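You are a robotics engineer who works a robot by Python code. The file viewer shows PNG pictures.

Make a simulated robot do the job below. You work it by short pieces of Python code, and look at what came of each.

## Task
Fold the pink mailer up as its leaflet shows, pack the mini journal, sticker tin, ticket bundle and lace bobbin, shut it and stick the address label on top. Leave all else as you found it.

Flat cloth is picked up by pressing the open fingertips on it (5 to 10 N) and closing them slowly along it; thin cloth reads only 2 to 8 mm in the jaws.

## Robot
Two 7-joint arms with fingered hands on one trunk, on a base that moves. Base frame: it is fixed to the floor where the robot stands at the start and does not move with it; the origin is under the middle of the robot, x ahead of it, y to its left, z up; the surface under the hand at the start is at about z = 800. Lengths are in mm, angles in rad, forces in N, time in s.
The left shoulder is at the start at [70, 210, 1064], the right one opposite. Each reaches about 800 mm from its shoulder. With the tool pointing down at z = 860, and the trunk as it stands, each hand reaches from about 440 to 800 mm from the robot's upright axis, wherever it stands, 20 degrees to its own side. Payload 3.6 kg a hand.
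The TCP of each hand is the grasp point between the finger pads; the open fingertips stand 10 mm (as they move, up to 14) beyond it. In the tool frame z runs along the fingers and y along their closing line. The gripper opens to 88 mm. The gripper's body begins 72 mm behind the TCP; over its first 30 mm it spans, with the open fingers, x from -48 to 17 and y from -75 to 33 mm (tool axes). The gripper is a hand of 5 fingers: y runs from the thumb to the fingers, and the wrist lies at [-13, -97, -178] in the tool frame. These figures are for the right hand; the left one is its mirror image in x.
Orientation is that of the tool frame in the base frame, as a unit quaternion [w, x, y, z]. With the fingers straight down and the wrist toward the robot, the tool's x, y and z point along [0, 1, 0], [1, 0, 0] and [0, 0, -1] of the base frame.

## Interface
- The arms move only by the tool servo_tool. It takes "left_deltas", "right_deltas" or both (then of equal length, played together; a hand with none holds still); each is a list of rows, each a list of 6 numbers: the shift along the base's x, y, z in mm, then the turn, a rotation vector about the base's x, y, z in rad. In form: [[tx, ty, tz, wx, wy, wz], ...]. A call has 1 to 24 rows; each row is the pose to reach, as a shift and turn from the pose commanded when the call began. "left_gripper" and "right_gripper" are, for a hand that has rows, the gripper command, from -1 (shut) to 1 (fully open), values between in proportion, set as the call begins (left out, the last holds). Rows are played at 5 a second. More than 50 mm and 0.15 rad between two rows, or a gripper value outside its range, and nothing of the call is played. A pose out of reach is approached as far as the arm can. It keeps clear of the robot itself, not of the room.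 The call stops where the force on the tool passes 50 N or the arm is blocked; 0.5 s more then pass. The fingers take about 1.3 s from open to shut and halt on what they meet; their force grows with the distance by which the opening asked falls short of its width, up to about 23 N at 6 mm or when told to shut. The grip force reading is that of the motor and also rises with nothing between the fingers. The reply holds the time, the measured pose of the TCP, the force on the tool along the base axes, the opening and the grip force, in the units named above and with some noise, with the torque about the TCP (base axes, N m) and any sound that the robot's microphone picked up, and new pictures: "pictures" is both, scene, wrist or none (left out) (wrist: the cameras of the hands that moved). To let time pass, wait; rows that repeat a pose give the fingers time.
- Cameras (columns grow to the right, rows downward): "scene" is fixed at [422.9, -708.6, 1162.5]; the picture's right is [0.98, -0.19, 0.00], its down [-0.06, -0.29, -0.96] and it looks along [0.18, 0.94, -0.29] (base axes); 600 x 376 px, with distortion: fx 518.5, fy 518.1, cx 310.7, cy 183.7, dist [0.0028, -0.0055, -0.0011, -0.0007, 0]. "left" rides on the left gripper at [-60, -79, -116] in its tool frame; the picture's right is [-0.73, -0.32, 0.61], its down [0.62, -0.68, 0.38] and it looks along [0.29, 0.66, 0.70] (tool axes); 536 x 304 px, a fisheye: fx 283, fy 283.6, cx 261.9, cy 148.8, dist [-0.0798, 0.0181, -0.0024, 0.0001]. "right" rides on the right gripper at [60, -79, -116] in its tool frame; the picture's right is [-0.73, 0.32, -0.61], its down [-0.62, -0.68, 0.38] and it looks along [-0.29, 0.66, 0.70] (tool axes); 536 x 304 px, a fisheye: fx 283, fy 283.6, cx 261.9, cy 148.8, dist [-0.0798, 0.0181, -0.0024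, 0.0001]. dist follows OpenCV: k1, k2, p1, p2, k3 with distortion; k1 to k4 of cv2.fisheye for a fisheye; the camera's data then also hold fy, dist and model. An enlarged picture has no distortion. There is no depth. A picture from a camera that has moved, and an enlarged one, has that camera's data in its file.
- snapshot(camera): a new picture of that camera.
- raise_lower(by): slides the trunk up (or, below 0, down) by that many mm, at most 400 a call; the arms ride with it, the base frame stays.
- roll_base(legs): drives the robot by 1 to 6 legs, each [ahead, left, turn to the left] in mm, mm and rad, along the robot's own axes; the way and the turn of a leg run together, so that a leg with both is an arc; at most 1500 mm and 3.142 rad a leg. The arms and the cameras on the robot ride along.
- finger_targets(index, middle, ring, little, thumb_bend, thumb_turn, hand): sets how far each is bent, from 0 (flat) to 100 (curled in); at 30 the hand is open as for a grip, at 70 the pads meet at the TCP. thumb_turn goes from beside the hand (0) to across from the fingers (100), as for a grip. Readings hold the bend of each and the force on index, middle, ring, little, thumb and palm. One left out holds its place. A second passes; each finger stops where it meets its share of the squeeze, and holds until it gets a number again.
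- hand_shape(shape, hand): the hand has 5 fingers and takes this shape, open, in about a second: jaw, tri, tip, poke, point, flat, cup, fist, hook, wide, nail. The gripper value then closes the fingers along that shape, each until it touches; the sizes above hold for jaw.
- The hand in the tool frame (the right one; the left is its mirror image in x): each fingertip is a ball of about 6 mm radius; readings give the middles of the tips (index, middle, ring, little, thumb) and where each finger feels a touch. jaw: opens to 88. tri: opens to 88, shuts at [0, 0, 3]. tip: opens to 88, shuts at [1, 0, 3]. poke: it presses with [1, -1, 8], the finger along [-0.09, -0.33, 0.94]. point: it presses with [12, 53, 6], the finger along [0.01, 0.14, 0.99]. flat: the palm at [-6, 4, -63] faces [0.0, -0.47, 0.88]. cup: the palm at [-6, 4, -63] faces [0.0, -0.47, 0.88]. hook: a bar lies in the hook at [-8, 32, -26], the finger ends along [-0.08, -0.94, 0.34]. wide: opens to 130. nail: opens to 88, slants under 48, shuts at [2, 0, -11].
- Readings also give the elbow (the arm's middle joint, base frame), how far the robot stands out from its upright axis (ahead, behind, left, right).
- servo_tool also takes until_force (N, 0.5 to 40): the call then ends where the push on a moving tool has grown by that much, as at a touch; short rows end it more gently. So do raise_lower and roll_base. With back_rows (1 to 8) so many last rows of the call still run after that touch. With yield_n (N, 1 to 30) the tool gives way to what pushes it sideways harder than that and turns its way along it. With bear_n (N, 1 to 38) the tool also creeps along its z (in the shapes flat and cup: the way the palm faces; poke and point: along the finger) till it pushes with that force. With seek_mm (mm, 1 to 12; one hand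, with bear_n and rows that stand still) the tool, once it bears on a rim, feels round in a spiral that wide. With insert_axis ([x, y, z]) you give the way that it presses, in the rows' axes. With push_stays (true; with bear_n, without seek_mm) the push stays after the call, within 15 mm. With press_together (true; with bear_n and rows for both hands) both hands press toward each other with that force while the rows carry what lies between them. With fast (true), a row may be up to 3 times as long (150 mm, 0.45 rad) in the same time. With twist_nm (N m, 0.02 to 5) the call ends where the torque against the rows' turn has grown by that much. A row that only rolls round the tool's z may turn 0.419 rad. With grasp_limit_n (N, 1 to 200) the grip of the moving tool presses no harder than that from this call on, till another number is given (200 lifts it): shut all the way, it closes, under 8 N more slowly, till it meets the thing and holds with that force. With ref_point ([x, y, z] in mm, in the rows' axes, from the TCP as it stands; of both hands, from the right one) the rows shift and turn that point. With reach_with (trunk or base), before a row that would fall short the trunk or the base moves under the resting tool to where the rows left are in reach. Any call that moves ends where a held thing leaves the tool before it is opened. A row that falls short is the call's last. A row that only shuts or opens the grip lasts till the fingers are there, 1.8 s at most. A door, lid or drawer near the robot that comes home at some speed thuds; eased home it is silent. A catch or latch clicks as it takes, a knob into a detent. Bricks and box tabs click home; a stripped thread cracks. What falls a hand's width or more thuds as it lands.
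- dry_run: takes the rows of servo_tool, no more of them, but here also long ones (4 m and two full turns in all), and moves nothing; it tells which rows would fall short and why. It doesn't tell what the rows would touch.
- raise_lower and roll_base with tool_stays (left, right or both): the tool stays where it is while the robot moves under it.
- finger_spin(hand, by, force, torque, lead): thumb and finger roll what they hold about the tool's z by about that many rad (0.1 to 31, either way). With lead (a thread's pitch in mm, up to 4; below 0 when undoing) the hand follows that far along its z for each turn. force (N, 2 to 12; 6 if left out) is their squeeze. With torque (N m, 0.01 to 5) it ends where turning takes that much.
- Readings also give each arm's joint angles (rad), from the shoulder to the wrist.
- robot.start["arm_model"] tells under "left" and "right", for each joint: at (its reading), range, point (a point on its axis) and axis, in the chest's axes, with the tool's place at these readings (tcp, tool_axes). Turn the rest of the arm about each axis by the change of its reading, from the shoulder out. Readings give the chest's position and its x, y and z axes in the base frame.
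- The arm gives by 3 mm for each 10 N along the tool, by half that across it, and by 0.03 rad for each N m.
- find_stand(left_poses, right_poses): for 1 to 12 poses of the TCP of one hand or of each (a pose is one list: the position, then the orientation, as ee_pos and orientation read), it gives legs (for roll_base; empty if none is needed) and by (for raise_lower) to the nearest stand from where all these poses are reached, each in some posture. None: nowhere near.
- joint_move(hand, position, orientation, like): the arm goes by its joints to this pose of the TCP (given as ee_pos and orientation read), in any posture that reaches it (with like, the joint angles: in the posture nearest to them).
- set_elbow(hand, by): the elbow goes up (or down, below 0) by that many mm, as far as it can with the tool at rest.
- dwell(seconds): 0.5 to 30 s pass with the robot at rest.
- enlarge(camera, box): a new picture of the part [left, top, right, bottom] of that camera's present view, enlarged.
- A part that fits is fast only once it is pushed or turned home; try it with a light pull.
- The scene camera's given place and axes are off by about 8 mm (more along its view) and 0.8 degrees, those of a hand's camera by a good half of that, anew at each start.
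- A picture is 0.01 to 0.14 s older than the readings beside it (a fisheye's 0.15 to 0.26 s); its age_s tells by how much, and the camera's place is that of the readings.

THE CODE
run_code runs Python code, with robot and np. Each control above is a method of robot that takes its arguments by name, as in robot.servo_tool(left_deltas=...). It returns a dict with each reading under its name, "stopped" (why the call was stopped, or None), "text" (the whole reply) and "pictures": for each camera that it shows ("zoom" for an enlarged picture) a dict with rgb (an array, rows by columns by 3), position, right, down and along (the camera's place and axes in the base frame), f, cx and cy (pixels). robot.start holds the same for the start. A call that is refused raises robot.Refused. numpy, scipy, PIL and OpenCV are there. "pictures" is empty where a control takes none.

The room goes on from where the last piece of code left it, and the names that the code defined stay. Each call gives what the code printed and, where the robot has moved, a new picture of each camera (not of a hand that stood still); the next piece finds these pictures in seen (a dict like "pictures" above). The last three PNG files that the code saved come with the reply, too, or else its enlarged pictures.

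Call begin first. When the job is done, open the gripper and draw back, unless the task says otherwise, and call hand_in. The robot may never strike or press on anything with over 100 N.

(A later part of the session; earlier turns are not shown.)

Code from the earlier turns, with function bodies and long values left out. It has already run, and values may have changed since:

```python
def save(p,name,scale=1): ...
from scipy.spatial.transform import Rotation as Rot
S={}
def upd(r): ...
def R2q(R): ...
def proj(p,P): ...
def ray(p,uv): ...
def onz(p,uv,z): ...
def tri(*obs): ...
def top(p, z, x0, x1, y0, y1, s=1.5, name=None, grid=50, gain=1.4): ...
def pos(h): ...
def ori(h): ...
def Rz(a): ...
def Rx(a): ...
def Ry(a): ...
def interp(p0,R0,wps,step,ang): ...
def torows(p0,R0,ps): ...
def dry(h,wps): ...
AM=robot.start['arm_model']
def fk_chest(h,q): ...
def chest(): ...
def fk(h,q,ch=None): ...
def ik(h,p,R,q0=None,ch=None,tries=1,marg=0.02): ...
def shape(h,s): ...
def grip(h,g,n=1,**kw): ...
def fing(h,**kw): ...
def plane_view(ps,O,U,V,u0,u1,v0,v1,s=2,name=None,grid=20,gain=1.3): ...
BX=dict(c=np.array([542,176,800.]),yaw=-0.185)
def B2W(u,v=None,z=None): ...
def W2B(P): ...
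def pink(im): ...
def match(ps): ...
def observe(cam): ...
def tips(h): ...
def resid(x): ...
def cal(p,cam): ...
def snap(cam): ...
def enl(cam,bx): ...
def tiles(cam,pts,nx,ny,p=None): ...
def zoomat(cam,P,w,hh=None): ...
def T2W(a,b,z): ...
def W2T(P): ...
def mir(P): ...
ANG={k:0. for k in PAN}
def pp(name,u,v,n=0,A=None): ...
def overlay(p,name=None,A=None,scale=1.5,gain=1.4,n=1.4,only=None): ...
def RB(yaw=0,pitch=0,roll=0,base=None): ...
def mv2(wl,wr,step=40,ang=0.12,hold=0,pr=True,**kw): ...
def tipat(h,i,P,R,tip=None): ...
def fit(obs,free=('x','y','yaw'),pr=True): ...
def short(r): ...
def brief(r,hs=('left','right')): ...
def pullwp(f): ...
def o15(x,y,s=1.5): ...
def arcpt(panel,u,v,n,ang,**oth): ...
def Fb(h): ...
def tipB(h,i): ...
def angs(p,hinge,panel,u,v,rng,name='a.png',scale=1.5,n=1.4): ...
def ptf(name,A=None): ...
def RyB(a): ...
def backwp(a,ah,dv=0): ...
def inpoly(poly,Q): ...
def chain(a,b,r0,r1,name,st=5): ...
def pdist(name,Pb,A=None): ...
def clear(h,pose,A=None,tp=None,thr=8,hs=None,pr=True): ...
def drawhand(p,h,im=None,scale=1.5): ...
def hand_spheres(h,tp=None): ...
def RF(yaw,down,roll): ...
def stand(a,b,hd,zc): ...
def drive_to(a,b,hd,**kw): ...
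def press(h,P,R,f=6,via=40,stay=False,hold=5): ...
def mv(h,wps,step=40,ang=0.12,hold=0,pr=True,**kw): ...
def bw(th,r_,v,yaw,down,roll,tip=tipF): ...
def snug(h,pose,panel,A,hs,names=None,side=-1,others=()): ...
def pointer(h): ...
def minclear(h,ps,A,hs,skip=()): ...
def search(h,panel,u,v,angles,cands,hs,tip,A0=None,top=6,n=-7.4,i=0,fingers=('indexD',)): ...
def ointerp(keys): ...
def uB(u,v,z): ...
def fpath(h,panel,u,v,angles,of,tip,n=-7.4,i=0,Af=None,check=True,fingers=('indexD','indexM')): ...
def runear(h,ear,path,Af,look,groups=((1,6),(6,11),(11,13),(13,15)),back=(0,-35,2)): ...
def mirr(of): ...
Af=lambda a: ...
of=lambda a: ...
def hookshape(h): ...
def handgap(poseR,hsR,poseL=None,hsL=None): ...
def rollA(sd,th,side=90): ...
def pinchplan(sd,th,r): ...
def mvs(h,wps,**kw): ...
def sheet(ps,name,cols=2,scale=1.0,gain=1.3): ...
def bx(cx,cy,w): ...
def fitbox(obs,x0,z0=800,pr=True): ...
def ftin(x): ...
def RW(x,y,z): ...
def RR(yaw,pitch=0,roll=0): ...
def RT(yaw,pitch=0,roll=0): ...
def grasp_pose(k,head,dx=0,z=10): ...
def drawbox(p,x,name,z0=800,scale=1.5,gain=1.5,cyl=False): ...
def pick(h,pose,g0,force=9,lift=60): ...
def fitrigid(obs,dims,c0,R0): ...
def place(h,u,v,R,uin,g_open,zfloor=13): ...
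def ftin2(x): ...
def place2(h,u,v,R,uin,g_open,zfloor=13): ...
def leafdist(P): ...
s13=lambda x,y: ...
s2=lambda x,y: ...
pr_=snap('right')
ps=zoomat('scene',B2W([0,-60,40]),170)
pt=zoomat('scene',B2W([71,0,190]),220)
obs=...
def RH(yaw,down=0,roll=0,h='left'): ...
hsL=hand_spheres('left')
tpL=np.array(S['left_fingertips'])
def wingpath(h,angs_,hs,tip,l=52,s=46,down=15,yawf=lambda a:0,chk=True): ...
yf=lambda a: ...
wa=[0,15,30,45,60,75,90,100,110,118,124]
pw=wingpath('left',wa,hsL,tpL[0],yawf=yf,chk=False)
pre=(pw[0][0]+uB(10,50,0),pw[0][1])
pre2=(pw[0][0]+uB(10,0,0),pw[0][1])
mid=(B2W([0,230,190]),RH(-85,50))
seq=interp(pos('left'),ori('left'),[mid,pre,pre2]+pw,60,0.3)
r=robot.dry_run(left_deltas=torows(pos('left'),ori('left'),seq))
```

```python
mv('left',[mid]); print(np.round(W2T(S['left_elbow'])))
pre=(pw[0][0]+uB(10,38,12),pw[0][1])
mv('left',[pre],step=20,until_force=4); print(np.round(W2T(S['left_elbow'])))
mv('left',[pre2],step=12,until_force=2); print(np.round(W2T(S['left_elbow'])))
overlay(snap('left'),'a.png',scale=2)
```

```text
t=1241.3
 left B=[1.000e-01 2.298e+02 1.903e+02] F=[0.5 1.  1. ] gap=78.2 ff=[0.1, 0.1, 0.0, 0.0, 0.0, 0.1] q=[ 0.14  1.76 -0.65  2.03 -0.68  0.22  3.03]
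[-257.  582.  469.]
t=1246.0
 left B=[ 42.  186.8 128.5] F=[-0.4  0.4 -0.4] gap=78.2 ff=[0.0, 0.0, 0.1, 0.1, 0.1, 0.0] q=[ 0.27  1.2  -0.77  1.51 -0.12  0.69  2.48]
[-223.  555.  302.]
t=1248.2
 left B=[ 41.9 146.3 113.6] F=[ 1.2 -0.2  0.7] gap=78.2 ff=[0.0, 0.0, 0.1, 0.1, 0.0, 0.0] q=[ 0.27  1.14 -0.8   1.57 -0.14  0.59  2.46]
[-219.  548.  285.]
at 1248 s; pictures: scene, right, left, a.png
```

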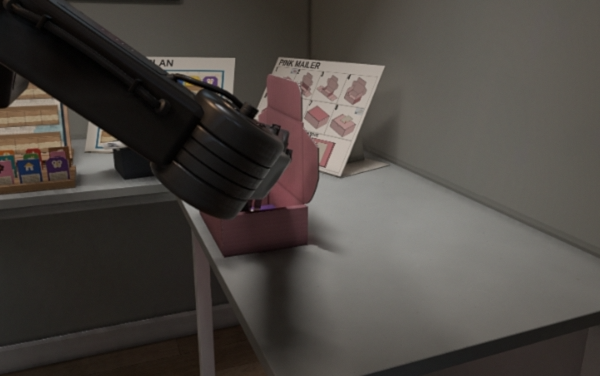

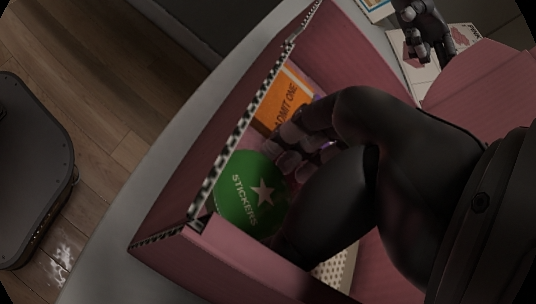

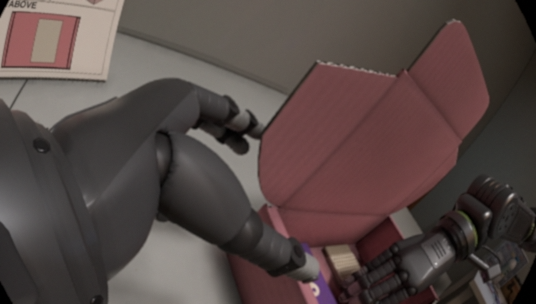

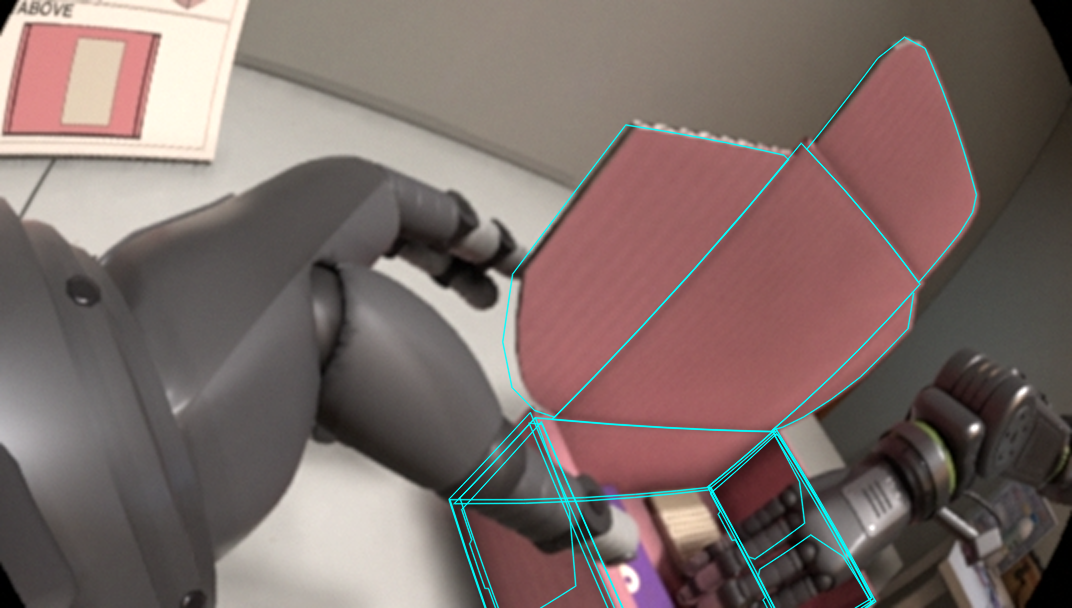

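```python
ZLF=enl('left',[0,0,110,90]); save(ZLF,'a.png',1.5)
pw=wingpath('left',wa,hsL,tpL[0],l=58,yawf=yf,chk=False)
mv('left',pw[:4],step=8,hold=1); 
A=dict(ANG,wingL=45); overlay(snap('left'),'b.png',A=A)
mv('left',pw[4:7],step=8,hold=1)
A=dict(ANG,wingL=90); overlay(snap('left'),'c.png',A=A)
```

```text
t=1250.6
 left B=[  0.5 131.6 121.9] F=[ 2.8  1.9 -0.8] gap=79.3 ff=[1.5, 1.3, 0.1, 0.0, 0.0, 0.0] q=[-0.22  1.16 -0.41  1.89  0.16  0.29  2.13]
t=1253.0
 left B=[-21.3  92.6 120.7] F=[1.  2.  0.5] gap=76.8 ff=[2.3, 0.1, 0.0, 0.0, 0.0, 0.0] q=[-0.43  0.94 -0.22  2.09  0.14  0.03  1.96]
at 1253 s; pictures: scene, left, a.png, b.png, c.png
```

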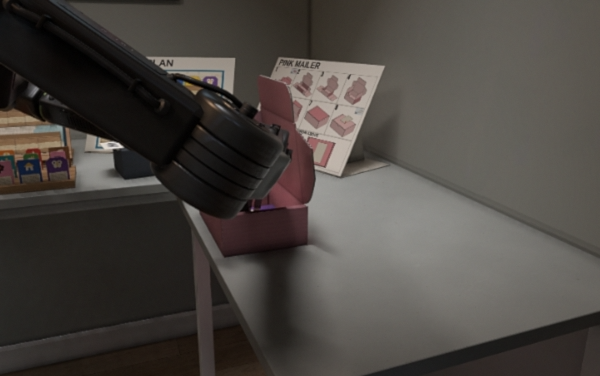

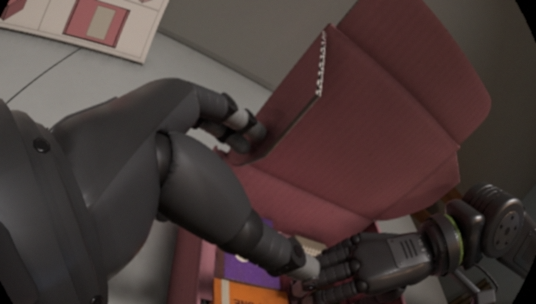

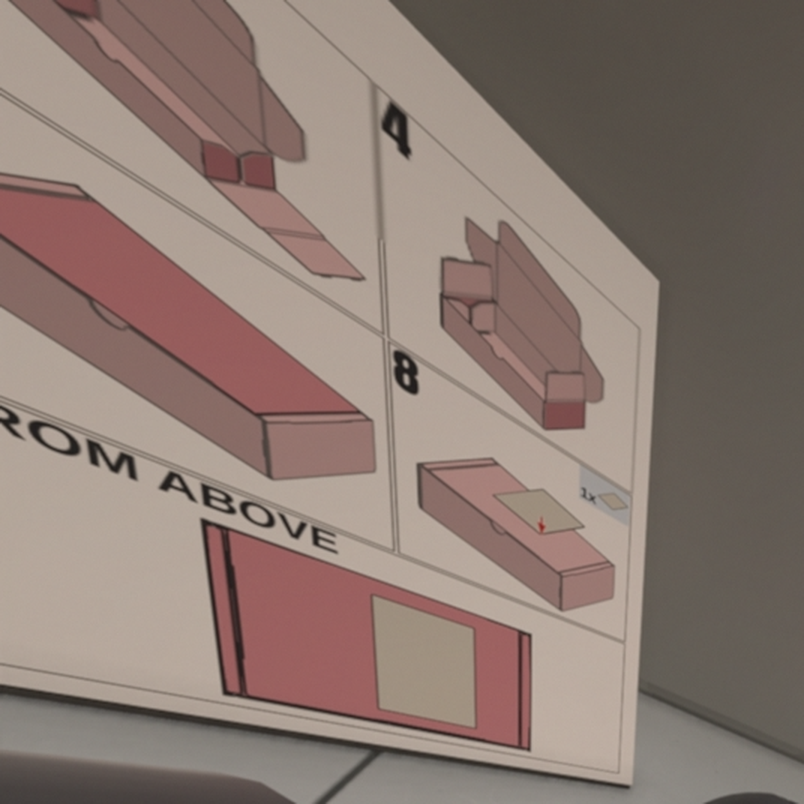

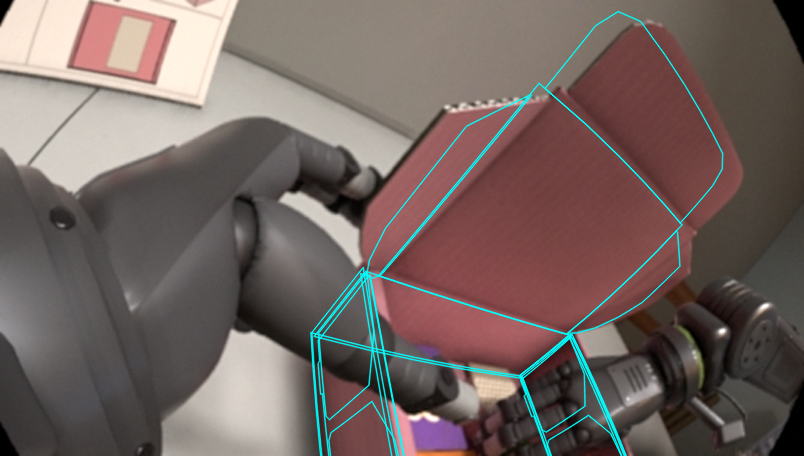

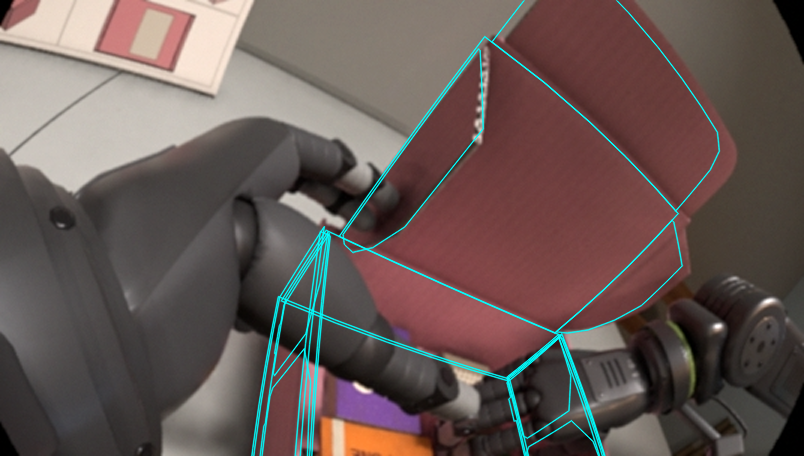

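```python
ANG['lid']=2
mv('left',pw[7:11],step=6,hold=2); print(np.round(tipB('left',0),1))
p1=snap('left'); overlay(p1,'a.png',A=dict(ANG,wingL=122))
mv('left',pw[9:4:-1],step=10,hold=1)
p2=snap('left'); overlay(p2,'b.png',A=dict(ANG,wingL=86),scale=2); p3=snap('right'); overlay(p3,'c.png',A=dict(ANG,wingL=86),scale=2)
```

```text
t=1255.8
 left B=[-17.6  60.2 122.3] F=[-0.6  1.7 -1. ] gap=79.6 ff=[2.1, 0.0, 0.0, 0.1, 0.0, 0.1] q=[-0.42  0.73 -0.23  2.15  0.07 -0.14  1.88]
[ 26.2  74.2 128.3]
t=1257.7
 left B=[-16.1 107.9 119.8] F=[-0.3 -0.6 -0.3] gap=80.0 ff=[0.0, 0.0, 0.1, 0.0, 0.0, 0.0] q=[-0.41  1.01 -0.24  2.03  0.19  0.11  1.97]
at 1258 s; pictures: scene, left, a.png, b.png, c.png
```

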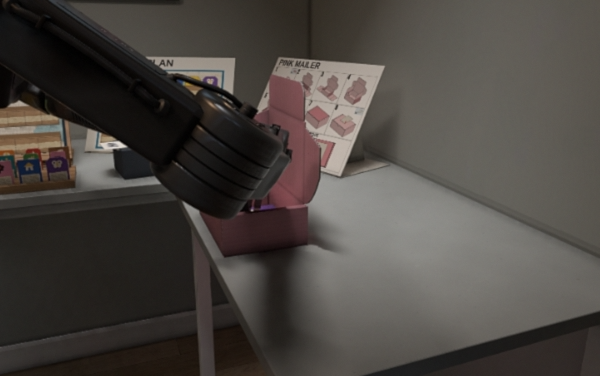

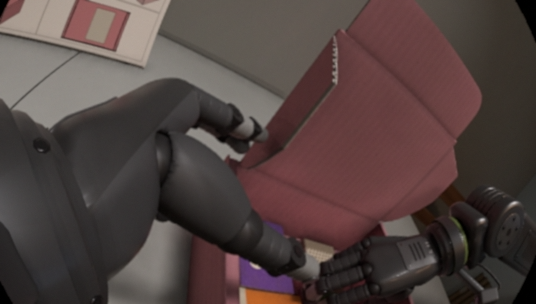

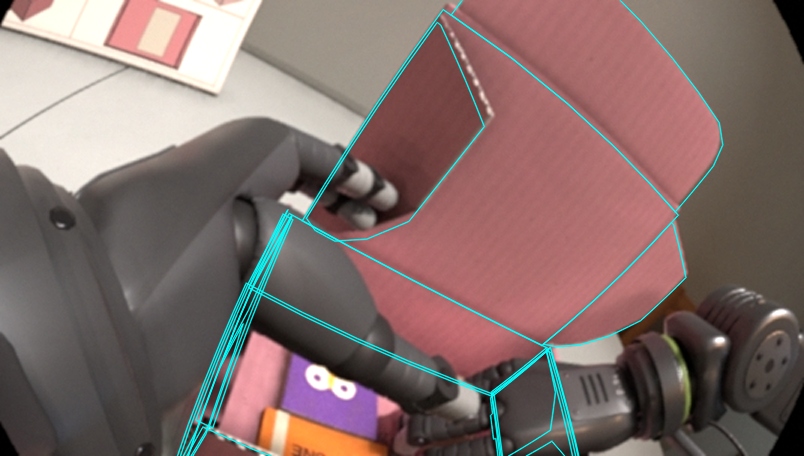

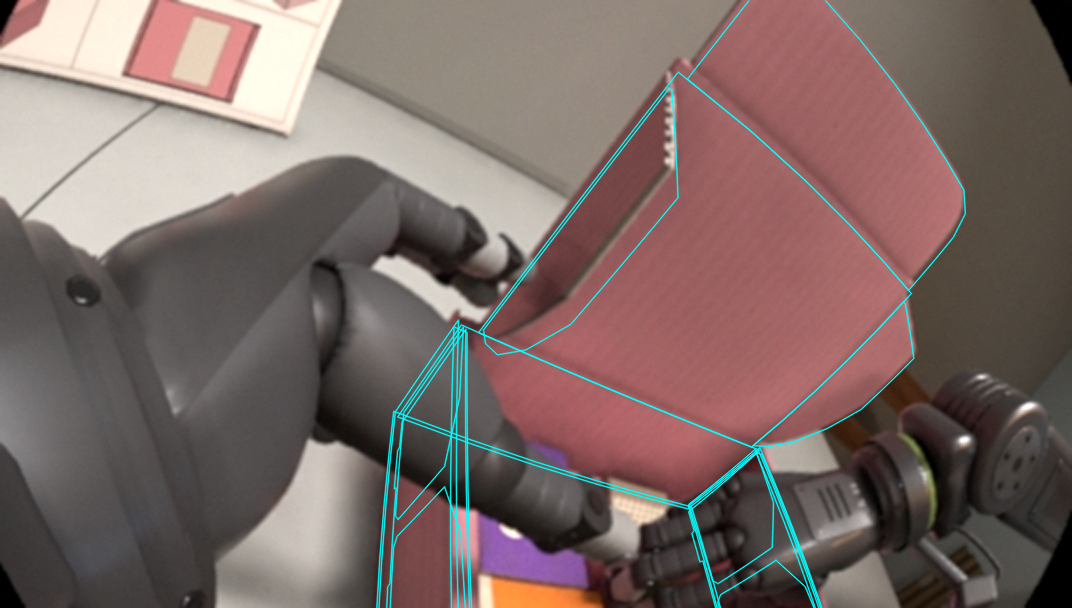

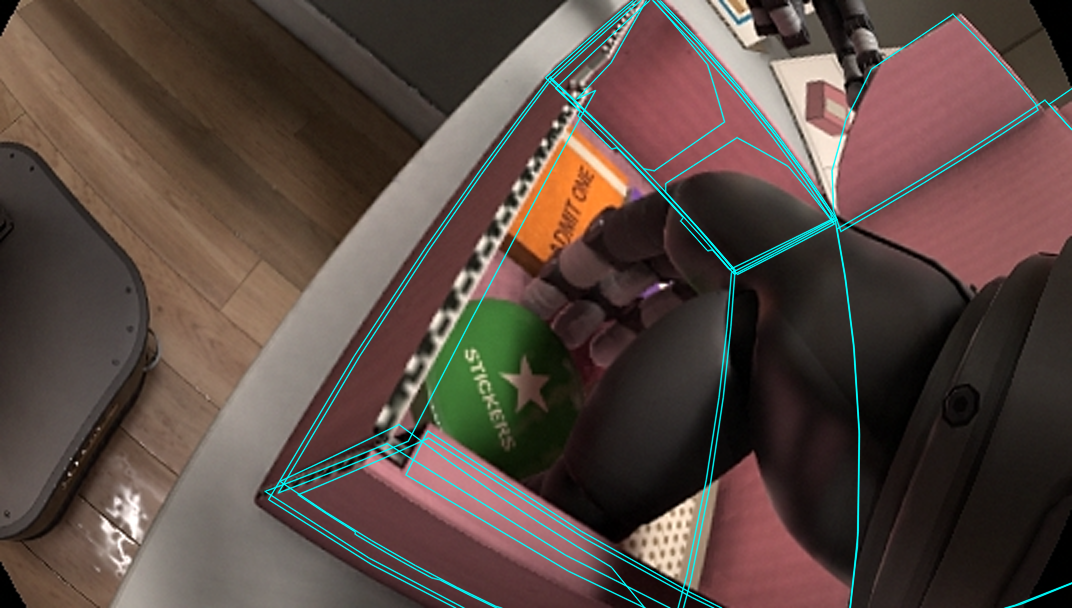

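```python
ANG['wingL']=86; c_keep=BX['c'].copy()
obs=[(p2,'wingL',251,157,0,s2(671,168)),(p2,'wingL',271,100,0,s2(668,75)),(p2,'lid',278,96.8,0,s2(683,60)),(p3,'wingL',251,157,0,s2(958,15)),(p2,'wingL',200,157,0,s2(567,296))]
fit(obs,free=('lid','wingL')); fit(obs,free=('lid','wingL','y','z'));BX['c']=c_keep
pl=zoomat('left',B2W([40,97,150]),260); overlay(pl,'a.png')
```

```text
box T [ 89.3 168.    0. ] yaw-TY 0.2 deg {'lid': np.float64(-0.9), 'wingL': np.float64(83.1)} res [1.8 3.6 5.5 2.1 2.9]
box T [ 89.3 168.    3.7] yaw-TY 0.2 deg {'lid': np.float64(0.4), 'wingL': np.float64(82.1)} res [0.5 1.1 1.6 1.9 1.2]
at 1258 s; pictures: a.png
```

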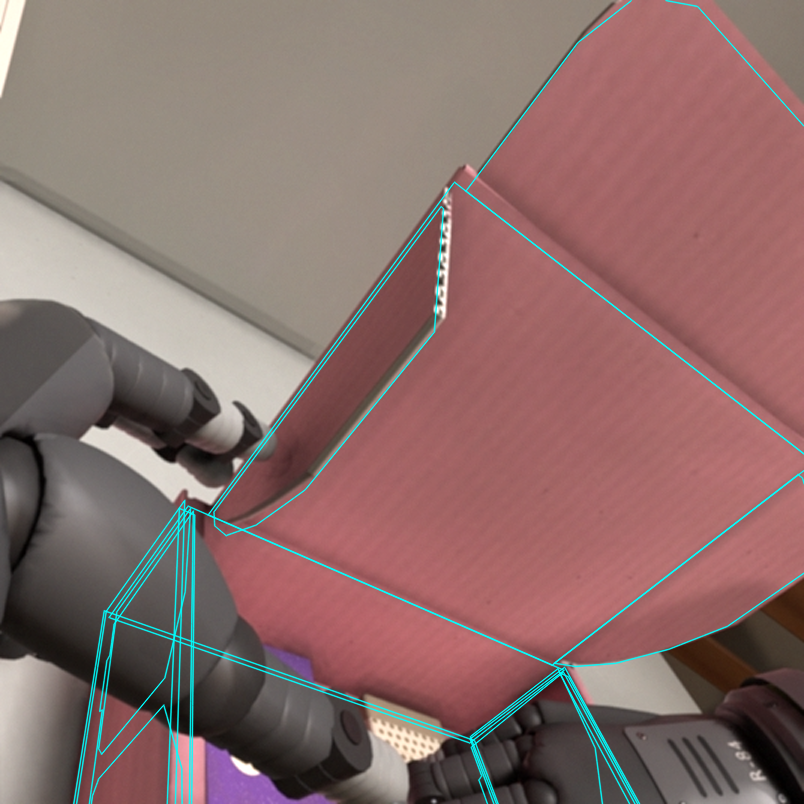

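```python
ANG['lid']=1
yf=lambda a:np.interp(a,[-12,0,60,130],[0,0,-15,-27])
pw2=wingpath('left',[75,90,105,115,123,129],hsL,tpL[0],l=58,yawf=yf,chk=False)
mv('left',pw2,step=7,hold=2); print(np.round(tipB('left',0),1))
mv('left',pw2[4::-1],step=10,hold=1)
pl=zoomat('left',B2W([40,97,150]),260); overlay(pl,'a.png',A=dict(ANG,wingL=86))
```

```text
t=1260.7
 left B=[-12.3  56.  119.2] F=[-0.8  2.2  0.7] gap=78.9 ff=[2.4, 0.0, 0.1, 0.1, 0.0, 0.1] q=[-0.41  0.7  -0.23  2.17  0.04 -0.19  1.89]
[ 30.7  72.  125.8]
t=1262.5
 left B=[-15.1 105.1 122.2] F=[-0.5 -0.  -0.4] gap=78.8 ff=[0.1, 0.0, 0.0, 0.0, 0.0, 0.1] q=[-0.41  1.02 -0.23  2.05  0.18  0.1   1.99]
at 1263 s; pictures: scene, a.png
```

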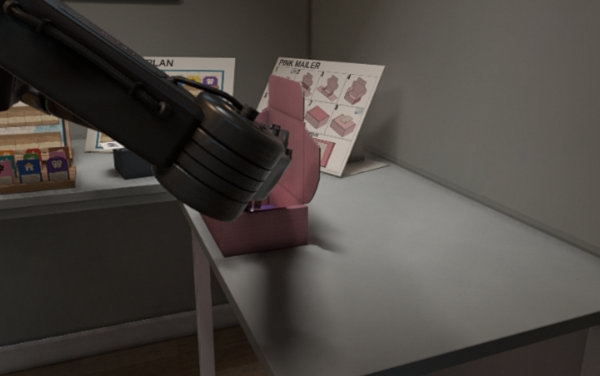

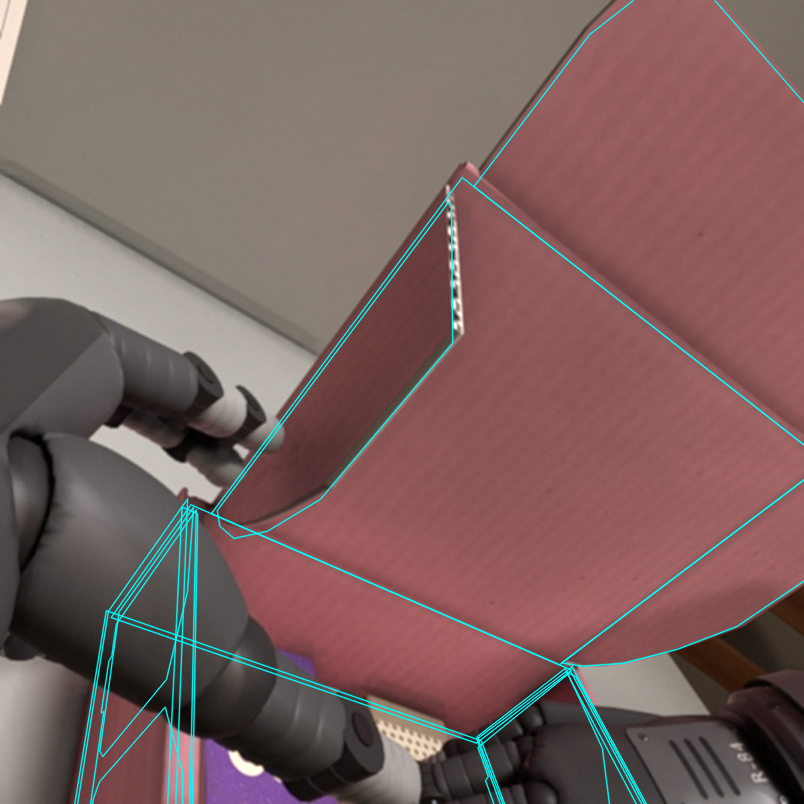

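```python
ANG.update(wingL=86.5,lid=0.5)
mv('left',[(pos('left')+uB(-10,50,10),None),(B2W([-40,220,190]),RH(-80,40))],pr=False)
mv('right',[(B2W([-30,-50,30]),None),(B2W([-32,-50,115]),RB(90))],step=15,pr=False)
mv('right',[(B2W([-20,-230,150]),RB(85))],pr=False)
shape('left','jaw'); grip('left',1,2); hsLj=hand_spheres('left'); print(S['left_fingertips'])
for u,yaw in[(-40,-90),(-42,-85),(-42,-80),(-45,-85)]:
    print(u,yaw,{k:v for k,v in clear('left',(B2W([u,36,11]),RB(yaw,1)),hs=hsLj,thr=12,pr=False).items() if not k.startswith(('base','table'))})
tg=(B2W([-44,36,130]),RB(-86,1))
r=robot.dry_run(left_deltas=torows(pos('left'),ori('left'),interp(pos('left'),ori('left'),[tg,(B2W([-44,36,11]),tg[1])],60,0.3))); print(r['text'])
print(ik('left',*tg,q0=[1.2,0.7,-1.6,1.8,1.8,-0.8,-0.8]),ik('left',*tg,q0=[1.2,1.2,-1.6,2,-1.4,0.6,2.5]))
```

```text
[[-5.6, 47.7, 2.2], [9.4, 50.1, 2.6], [23.3, 50.1, 0.3], [37.4, 47.4, -16.3], [-0.3, -49.4, 1.2]]
-40 -90 {'wingL/wristring': 2.6, 'innerL/thumbP': 4.1, 'innerL/thumbD': 4.1, 'innerL/thenar': 5.5, 'fearL/thumbP': 7.1, 'fearL/thumbD': 7.1, 'stripL/thenar': 7.5, 'fearL/thenar': 8.5, 'wingL/wrist': 10.1, 'sideL/thumbP': 10.6, 'sideL/thumbD': 10.6, 'sideL/thenar': 12.0}
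-42 -85 {'innerL/thumbP': 4.3, 'innerL/thumbD': 4.5, 'innerL/thenar': 5.4, 'fearL/thumbP': 7.3, 'fearL/thumbD': 7.5, 'stripL/thenar': 7.5, 'fearL/thenar': 8.4, 'wingL/wristring': 10.7, 'sideL/thumbP': 10.8, 'sideL/thumbD': 11.0, 'sideL/thenar': 11.9}
-42 -80 {'innerL/thumbP': 4.8, 'innerL/thumbD': 5.3, 'innerL/thenar': 5.8, 'fearL/thumbP': 7.8, 'stripL/thenar': 7.8, 'fearL/thumbD': 8.3, 'fearL/thenar': 8.8, 'front/thumbD': 9.3, 'front/thumbP': 10.5, 'front/thenar': 10.7, 'sideL/thumbP': 11.3, 'sideL/thumbD': 11.8}
-45 -85 {'innerL/thumbP': 4.3, 'innerL/thumbD': 4.5, 'innerL/thenar': 5.4, 'fearL/thumbP': 7.3, 'fearL/thumbD': 7.5, 'stripL/thenar': 7.5, 'fearL/thenar': 8.4, 'front/palm': 10.3, 'sideL/thumbP': 10.8, 'front/thumbD': 10.9, 'sideL/thumbD': 11.0, 'front/thumbP': 11.3, 'front/thenar': 11.6, 'sideL/thenar': 11.9}
every row is in reach
left fingertips at the last pose, as now bent (base frame): [[440.0, 162.0, 808.0], [455.0, 164.0, 808.0], [468.0, 168.0, 811.0], [481.0, 173.0, 827.0], [421.0, 258.0, 808.0]]
(np.float64(0.0), array([ 1.05,  1.08, -1.35,  2.1 ,  1.61, -0.91, -0.63])) (np.float64(0.0), array([ 1.09,  1.08, -1.4 ,  2.1 , -1.52,  0.89,  2.51]))
at 1271 s; pictures: scene, right, left
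```

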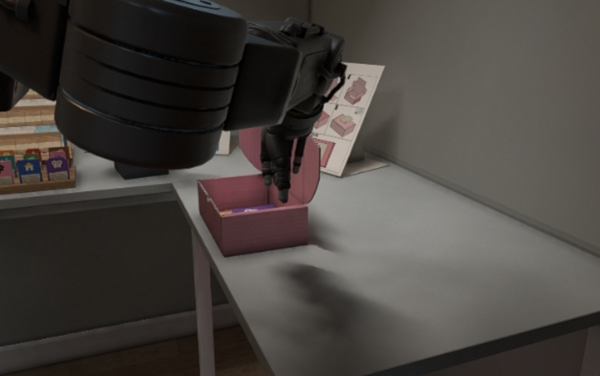

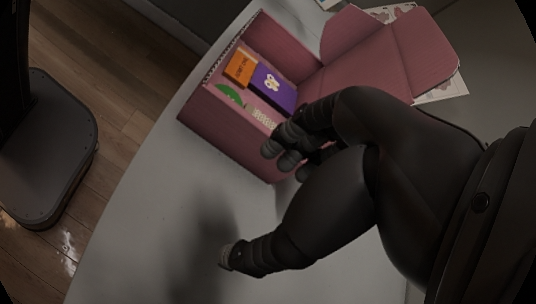

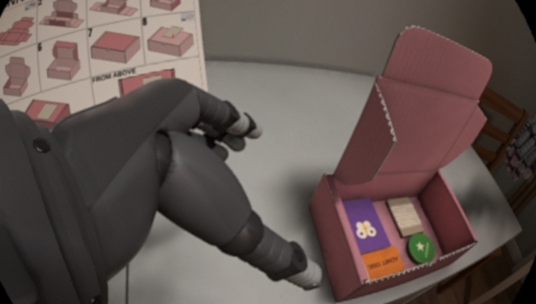

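```python
def tuckpose(th,s,al,v=-35,lid=0):
    A=dict(ANG,tuck=th,lid=lid); return (B2W(pp('tuck',278+s,v,0,A)),RB(0,al))
hsRt=hand_spheres('right',tp=tpL*[-1,1,1]); pwR=wingpath('right',[0,45,90,129],hsRt,tpL[0]*[-1,1,1],l=58,yawf=yf,chk=False)
tests=[('w0',pwR[0]),('w90',pwR[2]),('w129',pwR[3]),('t0',tuckpose(0,14,5)),('t0up',(tuckpose(0,80,5))),('t55',tuckpose(55,14,68)),('p38',tuckpose(38,52,42)),('p105',tuckpose(105,52,72))]
for st in[(-420,130,0,1220),(-480,130,0,1200),(-480,170,0,1160),(-480,170,0,1250)]:
    ch=stand(*st); q=S['right_joint angles']; out=[]
    for n,ps_ in tests:
        e,q=ik('right',*ps_,q0=q,ch=ch); out.append((n,float(e),q[[1,3,4,5,6]].tolist()))
    print(st,'left',ik('left',B2W([-44,36,11]),RB(-86,1),q0=[1.2,1.2,-1.6,2,-1.4,0.6,2.5],ch=ch)); [print('   ',o) for o in out]
print(np.round(AM['right']['range'],2))
```

```text
(-420, 130, 0, 1220) left (np.float64(0.0), array([ 1.22,  0.66, -1.82,  1.56, -1.31,  0.58,  2.25]))
    ('w0', 0.0, [0.68, 1.55, 1.99, -0.49, 0.11])
    ('w90', 0.0, [0.84, 1.96, 2.45, 0.48, -0.18])
    ('w129', 0.0, [0.7, 1.95, 2.49, 0.71, -0.27])
    ('t0', 38.9, [-0.38, 1.7, 2.72, 1.39, -2.94])
    ('t0up', 66.2, [-0.38, 1.75, 2.74, 1.39, -2.95])
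    ('t55', 0.0, [-0.12, 1.75, 1.6, 0.53, -1.8])
    ('p38', 0.0, [-0.13, 2.01, 2.48, 1.13, -2.61])
    ('p105', 0.0, [-0.11, 1.77, 1.22, 0.52, -1.48])
(-480, 130, 0, 1200) left (np.float64(0.0), array([ 1.18,  0.56, -1.65,  1.3 , -1.22,  0.77,  2.1 ]))
    ('w0', 0.0, [0.58, 1.32, 1.99, -0.59, 0.1])
    ('w90', 0.0, [0.8, 1.82, 2.56, 0.43, -0.14])
    ('w129', 0.0, [0.65, 1.81, 2.64, 0.63, -0.3])
    ('t0', 25.0, [-0.38, 1.36, 2.78, 1.39, -2.91])
    ('t0up', 50.1, [-0.38, 1.36, 2.81, 1.39, -2.92])
    ('t55', 0.0, [-0.24, 1.57, 1.59, 0.39, -1.83])
    ('p38', 0.0, [-0.22, 1.81, 2.55, 1.05, -2.68])
    ('p105', 0.0, [-0.23, 1.63, 1.17, 0.39, -1.46])
(-480, 170, 0, 1160) left (np.float64(0.0), array([ 1.37,  0.5 , -1.84,  1.37, -1.12,  0.69,  2.22]))
    ('w0', 0.0, [0.71, 1.38, 2.07, -0.62, 0.16])
    ('w90', 0.0, [0.96, 1.92, 2.65, 0.41, -0.1])
    ('w129', 0.0, [0.82, 1.94, 2.74, 0.65, -0.23])
    ('t0', 0.0, [0.16, 1.42, 1.47, -0.76, 1.37])
    ('t0up', 0.0, [0.3, 1.37, 1.34, -1.1, 1.17])
    ('t55', 0.0, [0.44, 1.74, -0.81, -1.24, 1.65])
    ('p38', 0.0, [0.14, 1.92, -0.33, -1.3, 0.71])
    ('p105', 0.0, [0.16, 1.81, -1.31, -0.72, 1.38])
(-480, 170, 0, 1250) left (np.float64(0.0), array([ 1.16,  0.39, -1.79,  1.12, -1.08,  0.66,  2.  ]))
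    ('w0', 0.0, [0.52, 1.09, 2.11, -0.74, -0.17])
    ('w90', 0.0, [0.8, 1.67, 2.16, 0.27, 0.17])
    ('w129', 0.0, [0.67, 1.69, 2.41, 0.45, -0.15])
    ('t0', 0.0, [0.14, 1.4, 1.21, -0.72, 1.58])
    ('t0up', 0.0, [0.34, 1.42, 1.06, -1.11, 1.27])
    ('t55', 0.0, [0.35, 1.52, -1.12, -1.08, 1.78])
    ('p38', 0.0, [0.1, 1.83, -0.5, -1.05, 0.75])
    ('p105', 0.0, [0.21, 1.56, -1.6, -0.82, 1.8])
[[-1.15  2.97]
 [-0.4   2.57]
 [-2.57  2.57]
 [ 0.03  2.51]
 [-2.86  2.86]
 [-1.41  1.41]
 [-3.    3.  ]]
at 1271 s; pictures: none, as the robot has not moved
```

```python
mv('left',[(B2W([-70,170,175]),RB(-85,15)),(B2W([-50,36,130]),RB(-86,1))],step=25,until_force=3); print(np.round(W2T(S['left_elbow'])))
drive_to(-480,170,0,tool_stays='left'); print(np.round(W2T(S['left_elbow'])),np.round(W2B(pos('left'))))
Rh=RB(-86,1)
mv('left',[(B2W([-44,36,100]),Rh),(B2W([-44,36,28]),Rh)],step=12,until_force=3)
mv('left',(B2W([-44,36,2]),Rh),step=3,until_force=2); print([np.round(tipB('left',i),1) for i in (0,1,2,4)],np.round(W2T(S['left_elbow'])))
overlay(snap('left'),'a.png',scale=2)
```

```text
t=1280.2
 left B=[-48.9  35.7 129.2] F=[-0.4  0.3  0.5] gap=87.0 ff=[0.0, 0.0, 0.1, 0.0, 0.1, 0.1] q=[-0.95  2.56  0.29  2.13  0.41  0.22  0.96]
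[-49. 439. 551.]
robot [-397.  107.] 0.2 chest z 1220.8 None
[-81. 478. 514.] [-51.  36. 128.]
t=1284.3
 left B=[-49.   38.4 124.2] F=[-0.1  0.4 -0.7] gap=87.0 ff=[0.0, 0.0, 0.0, 0.0, 0.0, 0.1] q=[-1.16  2.55  0.59  1.91 -0.39  0.29  1.79]
  left hand out of reach, approached as far as the arm can: row 1 (row 1: joint 1, 2 at its end (1 is at the shoulder); short by 3.0 mm and 0.0 rad)
Traceback (most recent call last):
  File "code171", line 4, in <module>
    mv('left',[(B2W([-44,36,100]),Rh),(B2W([-44,36,28]),Rh)],step=12,until_force=3)
    ~~^^^^^^^^^^^^^^^^^^^^^^^^^^^^^^^^^^^^^^^^^^^^^^^^^^^^^^^^^^^^^^^^^^^^^^^^^^^^^
  File "code68", line 13, in mv
    if short(r): raise RuntimeError('short')
                 ^^^^^^^^^^^^^^^^^^^^^^^^^^^
RuntimeError: short
at 1284 s; pictures: scene, right, left
```

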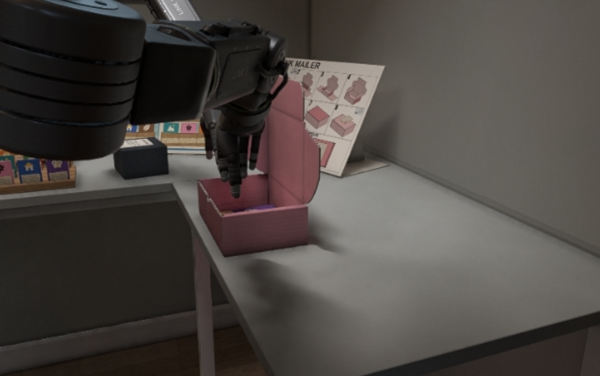

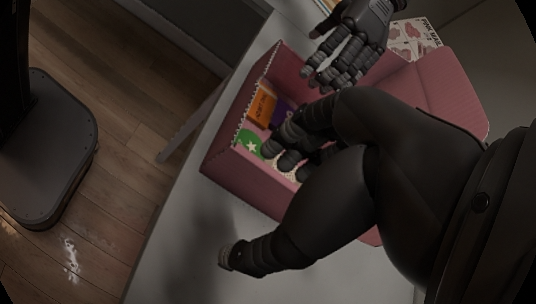

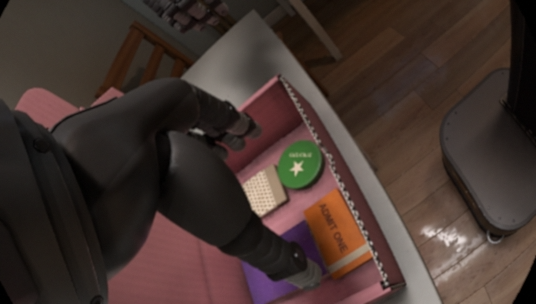

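```python
mv('right',[(B2W([-60,-300,170]),RB(70))],pr=False)
mv('left',[(B2W([-60,50,180]),RB(-86,5)),(T2W(-20,280,260),RB(-75,15))])
drive_to(-480,170,0); print(np.round(W2T(pos('left'))),np.round(W2T(S['left_elbow'])))
def jmove(h,P,R,like):
    q=Rot.from_matrix(R).as_quat()[[3,0,1,2]]
    r=upd(robot.joint_move(hand=h,position=[float(x) for x in P],orientation=[float(x) for x in q],like=[float(x) for x in like])); brief(r,(h,)); print('elbow',np.round(W2T(S[h+'_elbow']))); return r
tg=(T2W(-70,300,270),RB(-70,15)); e,q=ik('left',*tg,q0=[1.1,0.8,-1.4,1.8,1.6,-0.9,-0.6]); print(e,q)
q0=np.array(S['left_joint angles'])
for t in np.linspace(0,1,9):
    p_,R_,J=fk('left',q0+(q-q0)*t); print(np.round(W2T(p_)),np.round(W2T(J[3])))
```

```text
t=1287.7
 left B=[-110.5  111.6  259.4] F=[-0.1  0.1  0.3] gap=87.0 ff=[0.0, 0.0, 0.1, 0.1, 0.0, 0.0] q=[-0.44  2.03  0.19  2.29 -0.4   0.43  1.85]
robot [-481.  169.] -0.3 chest z 1220.5 None
[-100.  340.  258.] [-322.  655.  538.]
0.0 [ 0.92  1.2  -0.85  2.26  1.7  -0.91 -0.3 ]
[-102.  337.  259.] [-321.  650.  537.]
[-57. 350. 297.] [-350.  665.  518.]
[-19. 377. 324.] [-370.  676.  493.]
[  6. 406. 333.] [-381.  682.  463.]
[ 19. 422. 325.] [-381.  685.  432.]
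[ 18. 417. 304.] [-370.  684.  403.]
[  4. 388. 284.] [-350.  678.  380.]
[-25. 346. 271.] [-323.  669.  363.]
[-69. 302. 270.] [-291.  656.  357.]
at 1290 s; pictures: scene, right, left
```

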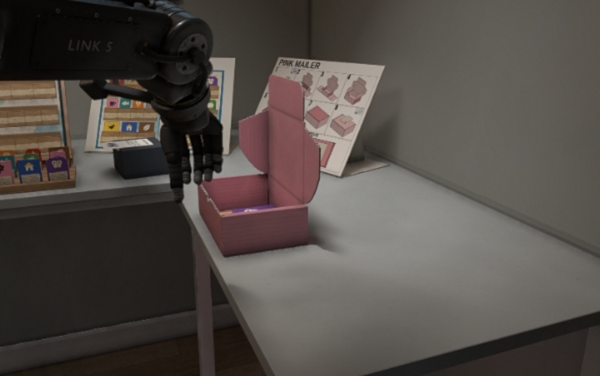

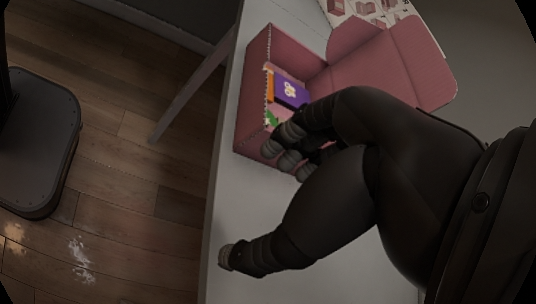

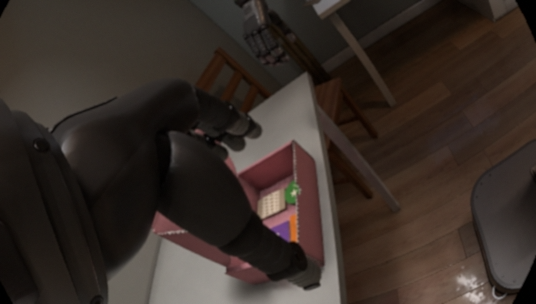

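```python
drive_to(-480,100,0)
tg=(T2W(-70,230,270),RB(-70,15)); jmove('left',*tg,q)
mv('left',[(B2W([-55,36,170]),Rh),(B2W([-46,36,100]),Rh)],step=25,until_force=3); print(np.round(W2T(S['left_elbow'])))
```

```text
robot [-480.  106.] 0.0 chest z 1221.3 None
t=1294.1
 left B=[-158.4   62.1  269.7] F=[-0.1  0.2  0.2] gap=87.2 ff=[0.1, 0.1, 0.0, 0.0, 0.0, 0.1] q=[ 0.91  1.16 -0.83  2.28  1.67 -0.94 -0.26]
elbow [-284.  588.  348.]
t=1303.3
 left B=[-46.5  35.6  99.8] F=[-0.5 -0.6 -0.3] gap=87.2 ff=[0.0, 0.1, 0.0, 0.1, 0.0, 0.0] q=[ 0.98  0.67 -1.13  1.51  1.61 -1.11 -0.88]
[-190.  487.  289.]
at 1303 s; pictures: scene, right, left
```

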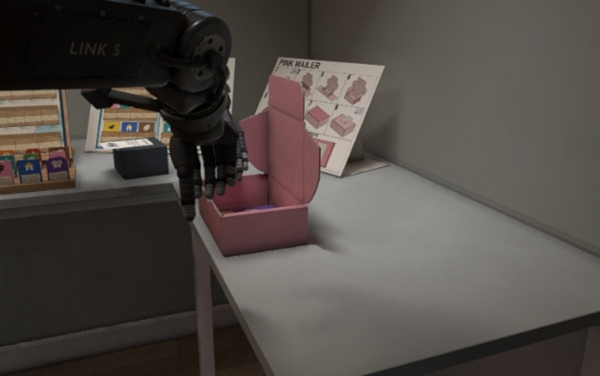

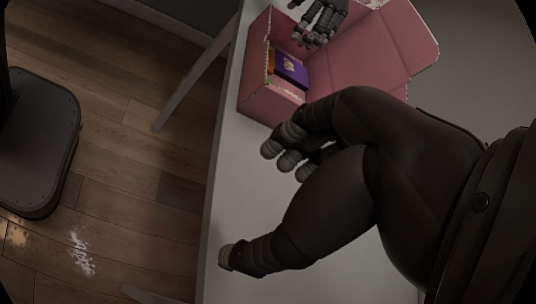

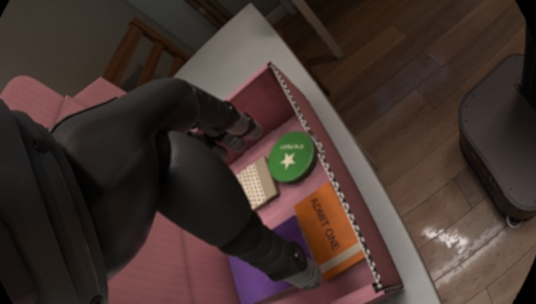

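```python
drive_to(-475,168,0,tool_stays='left'); print(np.round(W2T(S['left_elbow'])),np.round(W2B(pos('left'))))
mv('left',[(B2W([-44,36,100]),Rh),(B2W([-44,36,28]),Rh)],step=12,until_force=3)
mv('left',(B2W([-44,36,2]),Rh),step=3,until_force=2); print([np.round(tipB('left',i),1) for i in (0,1,2,4)],np.round(W2T(S['left_elbow'])))
if W2B(pos('left'))[2]<14.5: mv('left',(pos('left'),None),hold=6,bear_n=18,push_stays=True)
shape('right','tri'); grip('right',0.8,3); hsR=hand_spheres('right'); tpR=np.array(S['right_fingertips'])
wa=[0,15,30,45,60,75,90,105,115,123,128]
pwR=wingpath('right',wa,hsR,tpR[0],l=58,yawf=yf,chk=False); print([handgap(p_,hsR) for p_ in pwR[-3:]])
pre=(pwR[0][0]+uB(12,-45,10),pwR[0][1]); pre2=(pwR[0][0]+uB(12,0,0),pwR[0][1]); mid=(B2W([0,-250,170]),RH(85,50,0,'right'))
r=robot.dry_run(right_deltas=torows(pos('right'),ori('right'),interp(pos('right'),ori('right'),[mid,pre,pre2]+pwR,60,0.3))); print(r['text'])
overlay(snap('left'),'a.png',scale=2)
```

```text
robot [-471.  165.] 0.0 chest z 1222.1 None
[-163.  510.  282.] [-46.  34. 102.]
t=1308.9
 left B=[-44.   35.7  28.4] F=[ 0.3  0.  -0.2] gap=87.2 ff=[0.0, 0.0, 0.0, 0.0, 0.0, 0.0] q=[ 0.9   0.47 -1.19  1.33  1.5  -1.   -0.9 ]
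t=1310.9
 left B=[-44.1  35.8  11.5] F=[0.8 0.5 1. ] gap=87.0 ff=[0.0, 0.4, 0.1, 0.0, 0.2, 0.0] q=[ 0.87  0.45 -1.19  1.3   1.48 -0.97 -0.93]
  stopped in row 8 (left hand): the force on the tool changed by as much as was asked; the commanded pose now lies on the row's line, as far along as the tool got
[array([-45.5, -12.3,   9.6]), array([-31.2, -13.5,   9.8]), array([-17.3, -12.5,  12.1]), array([-47.9,  85. ,   9.4])] [-174.  484.  244.]
t=1313.0
 left B=[-43.3  35.2  10.6] F=[-1.1  3.6 17.4] gap=87.0 ff=[0.1, 12.6, 0.0, 0.1, 4.2, 0.0] q=[ 0.86  0.45 -1.18  1.28  1.5  -0.96 -0.96]
[(59, 'palm', 'thumbD'), (53, 'palm', 'thumbD'), (49, 'palm', 'thumbD')]
every row is in reach
right fingertips at the last pose, as now bent (base frame): [[527.0, 114.0, 927.0], [526.0, 111.0, 914.0], [462.0, 76.0, 913.0], [459.0, 68.0, 905.0], [438.0, 136.0, 921.0]]
at 1316 s; pictures: scene, right, left, a.png
```

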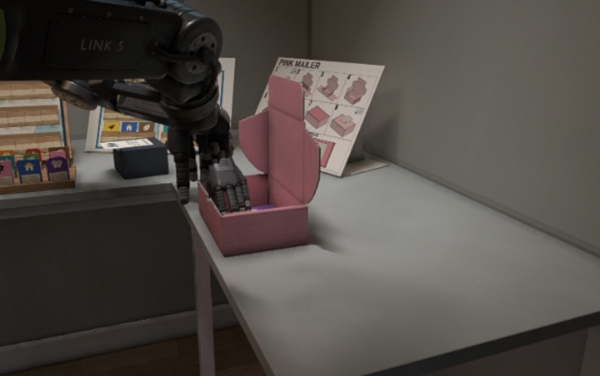

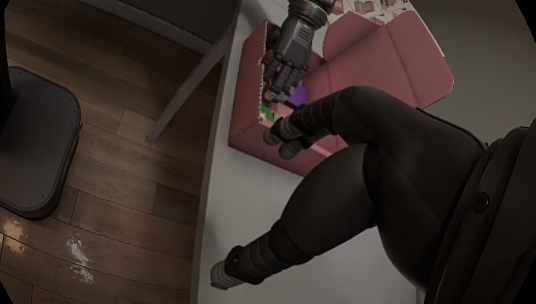

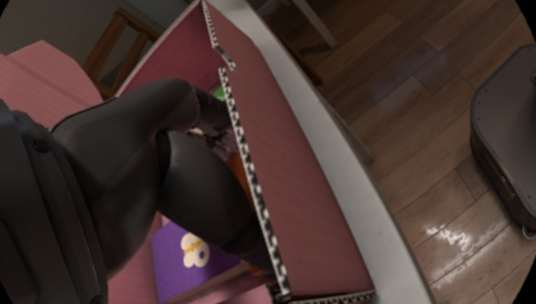

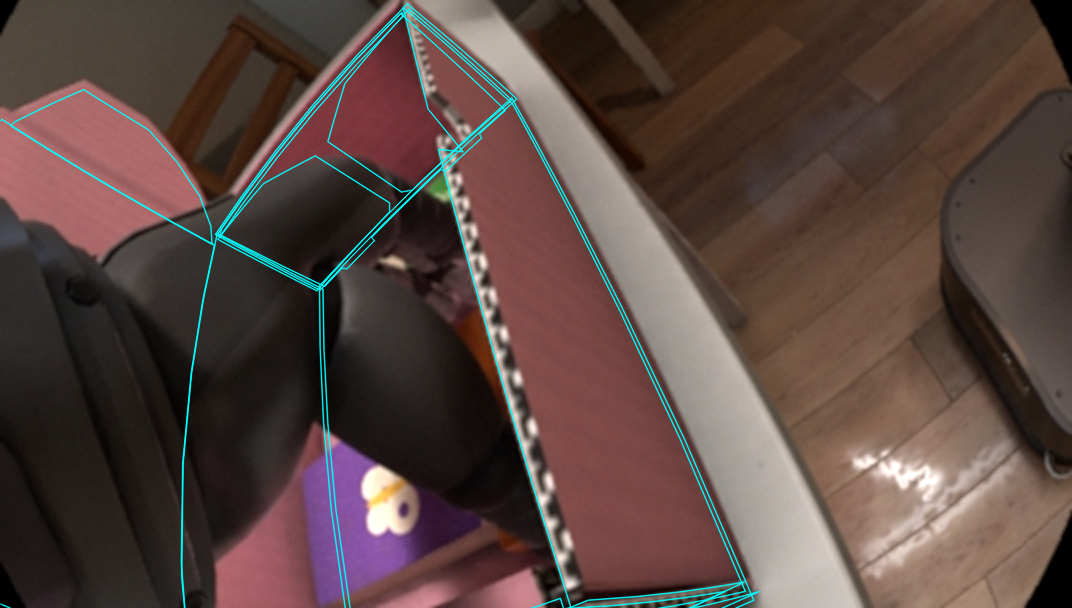

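```python
mv('right',[mid],pr=False); mv('right',[pre],step=20,pr=False); mv('right',[pre2],step=12,until_force=2.5); assert not S['stopped']
overlay(snap('right'),'a.png')
mv('right',pwR[:7],step=8,hold=1)
mv('right',pwR[7:10],step=6,hold=2); print(np.round(tipB('right',0),1))
overlay(snap('right'),'b.png',A=dict(ANG,wingR=122))
mv('right',pwR[8:4:-1],step=10,hold=1)
prr=zoomat('right',B2W([40,-97,150]),260); overlay(prr,'c.png',A=dict(ANG,wingR=86))
```

```text
t=1323.3
 right B=[  45.5 -147.6  120.4] F=[ 0.  -1.4 -0.5] gap=79.4 ff=[0.0, 0.1, 0.1, 0.1, 0.1, 0.0] q=[ 0.61  0.66 -0.76  1.22  2.33 -0.59 -0.16]
t=1327.2
 right B=[-19.8 -94.8 123.7] F=[ 1.4 -2.6  0. ] gap=78.8 ff=[2.4, 0.0, 0.0, 0.0, 0.0, 0.0] q=[ 0.59  0.87 -1.18  1.81  2.4   0.33 -0.02]
t=1329.2
 right B=[-16.  -60.6 120.8] F=[-0.9 -2.1 -0.2] gap=78.9 ff=[2.2, 0.0, 0.0, 0.0, 0.0, 0.0] q=[ 0.61  0.76 -1.24  1.82  2.47  0.55 -0.12]
[ 28.1 -76.8 127.1]
t=1331.3
 right B=[ -13.5 -105.   120.5] F=[0.1 0.6 0.4] gap=80.5 ff=[0.0, 0.1, 0.0, 0.0, 0.1, 0.0] q=[ 0.56  0.87 -1.11  1.75  2.34  0.2   0.02]
at 1331 s; pictures: scene, right, left, a.png, b.png, c.png
```

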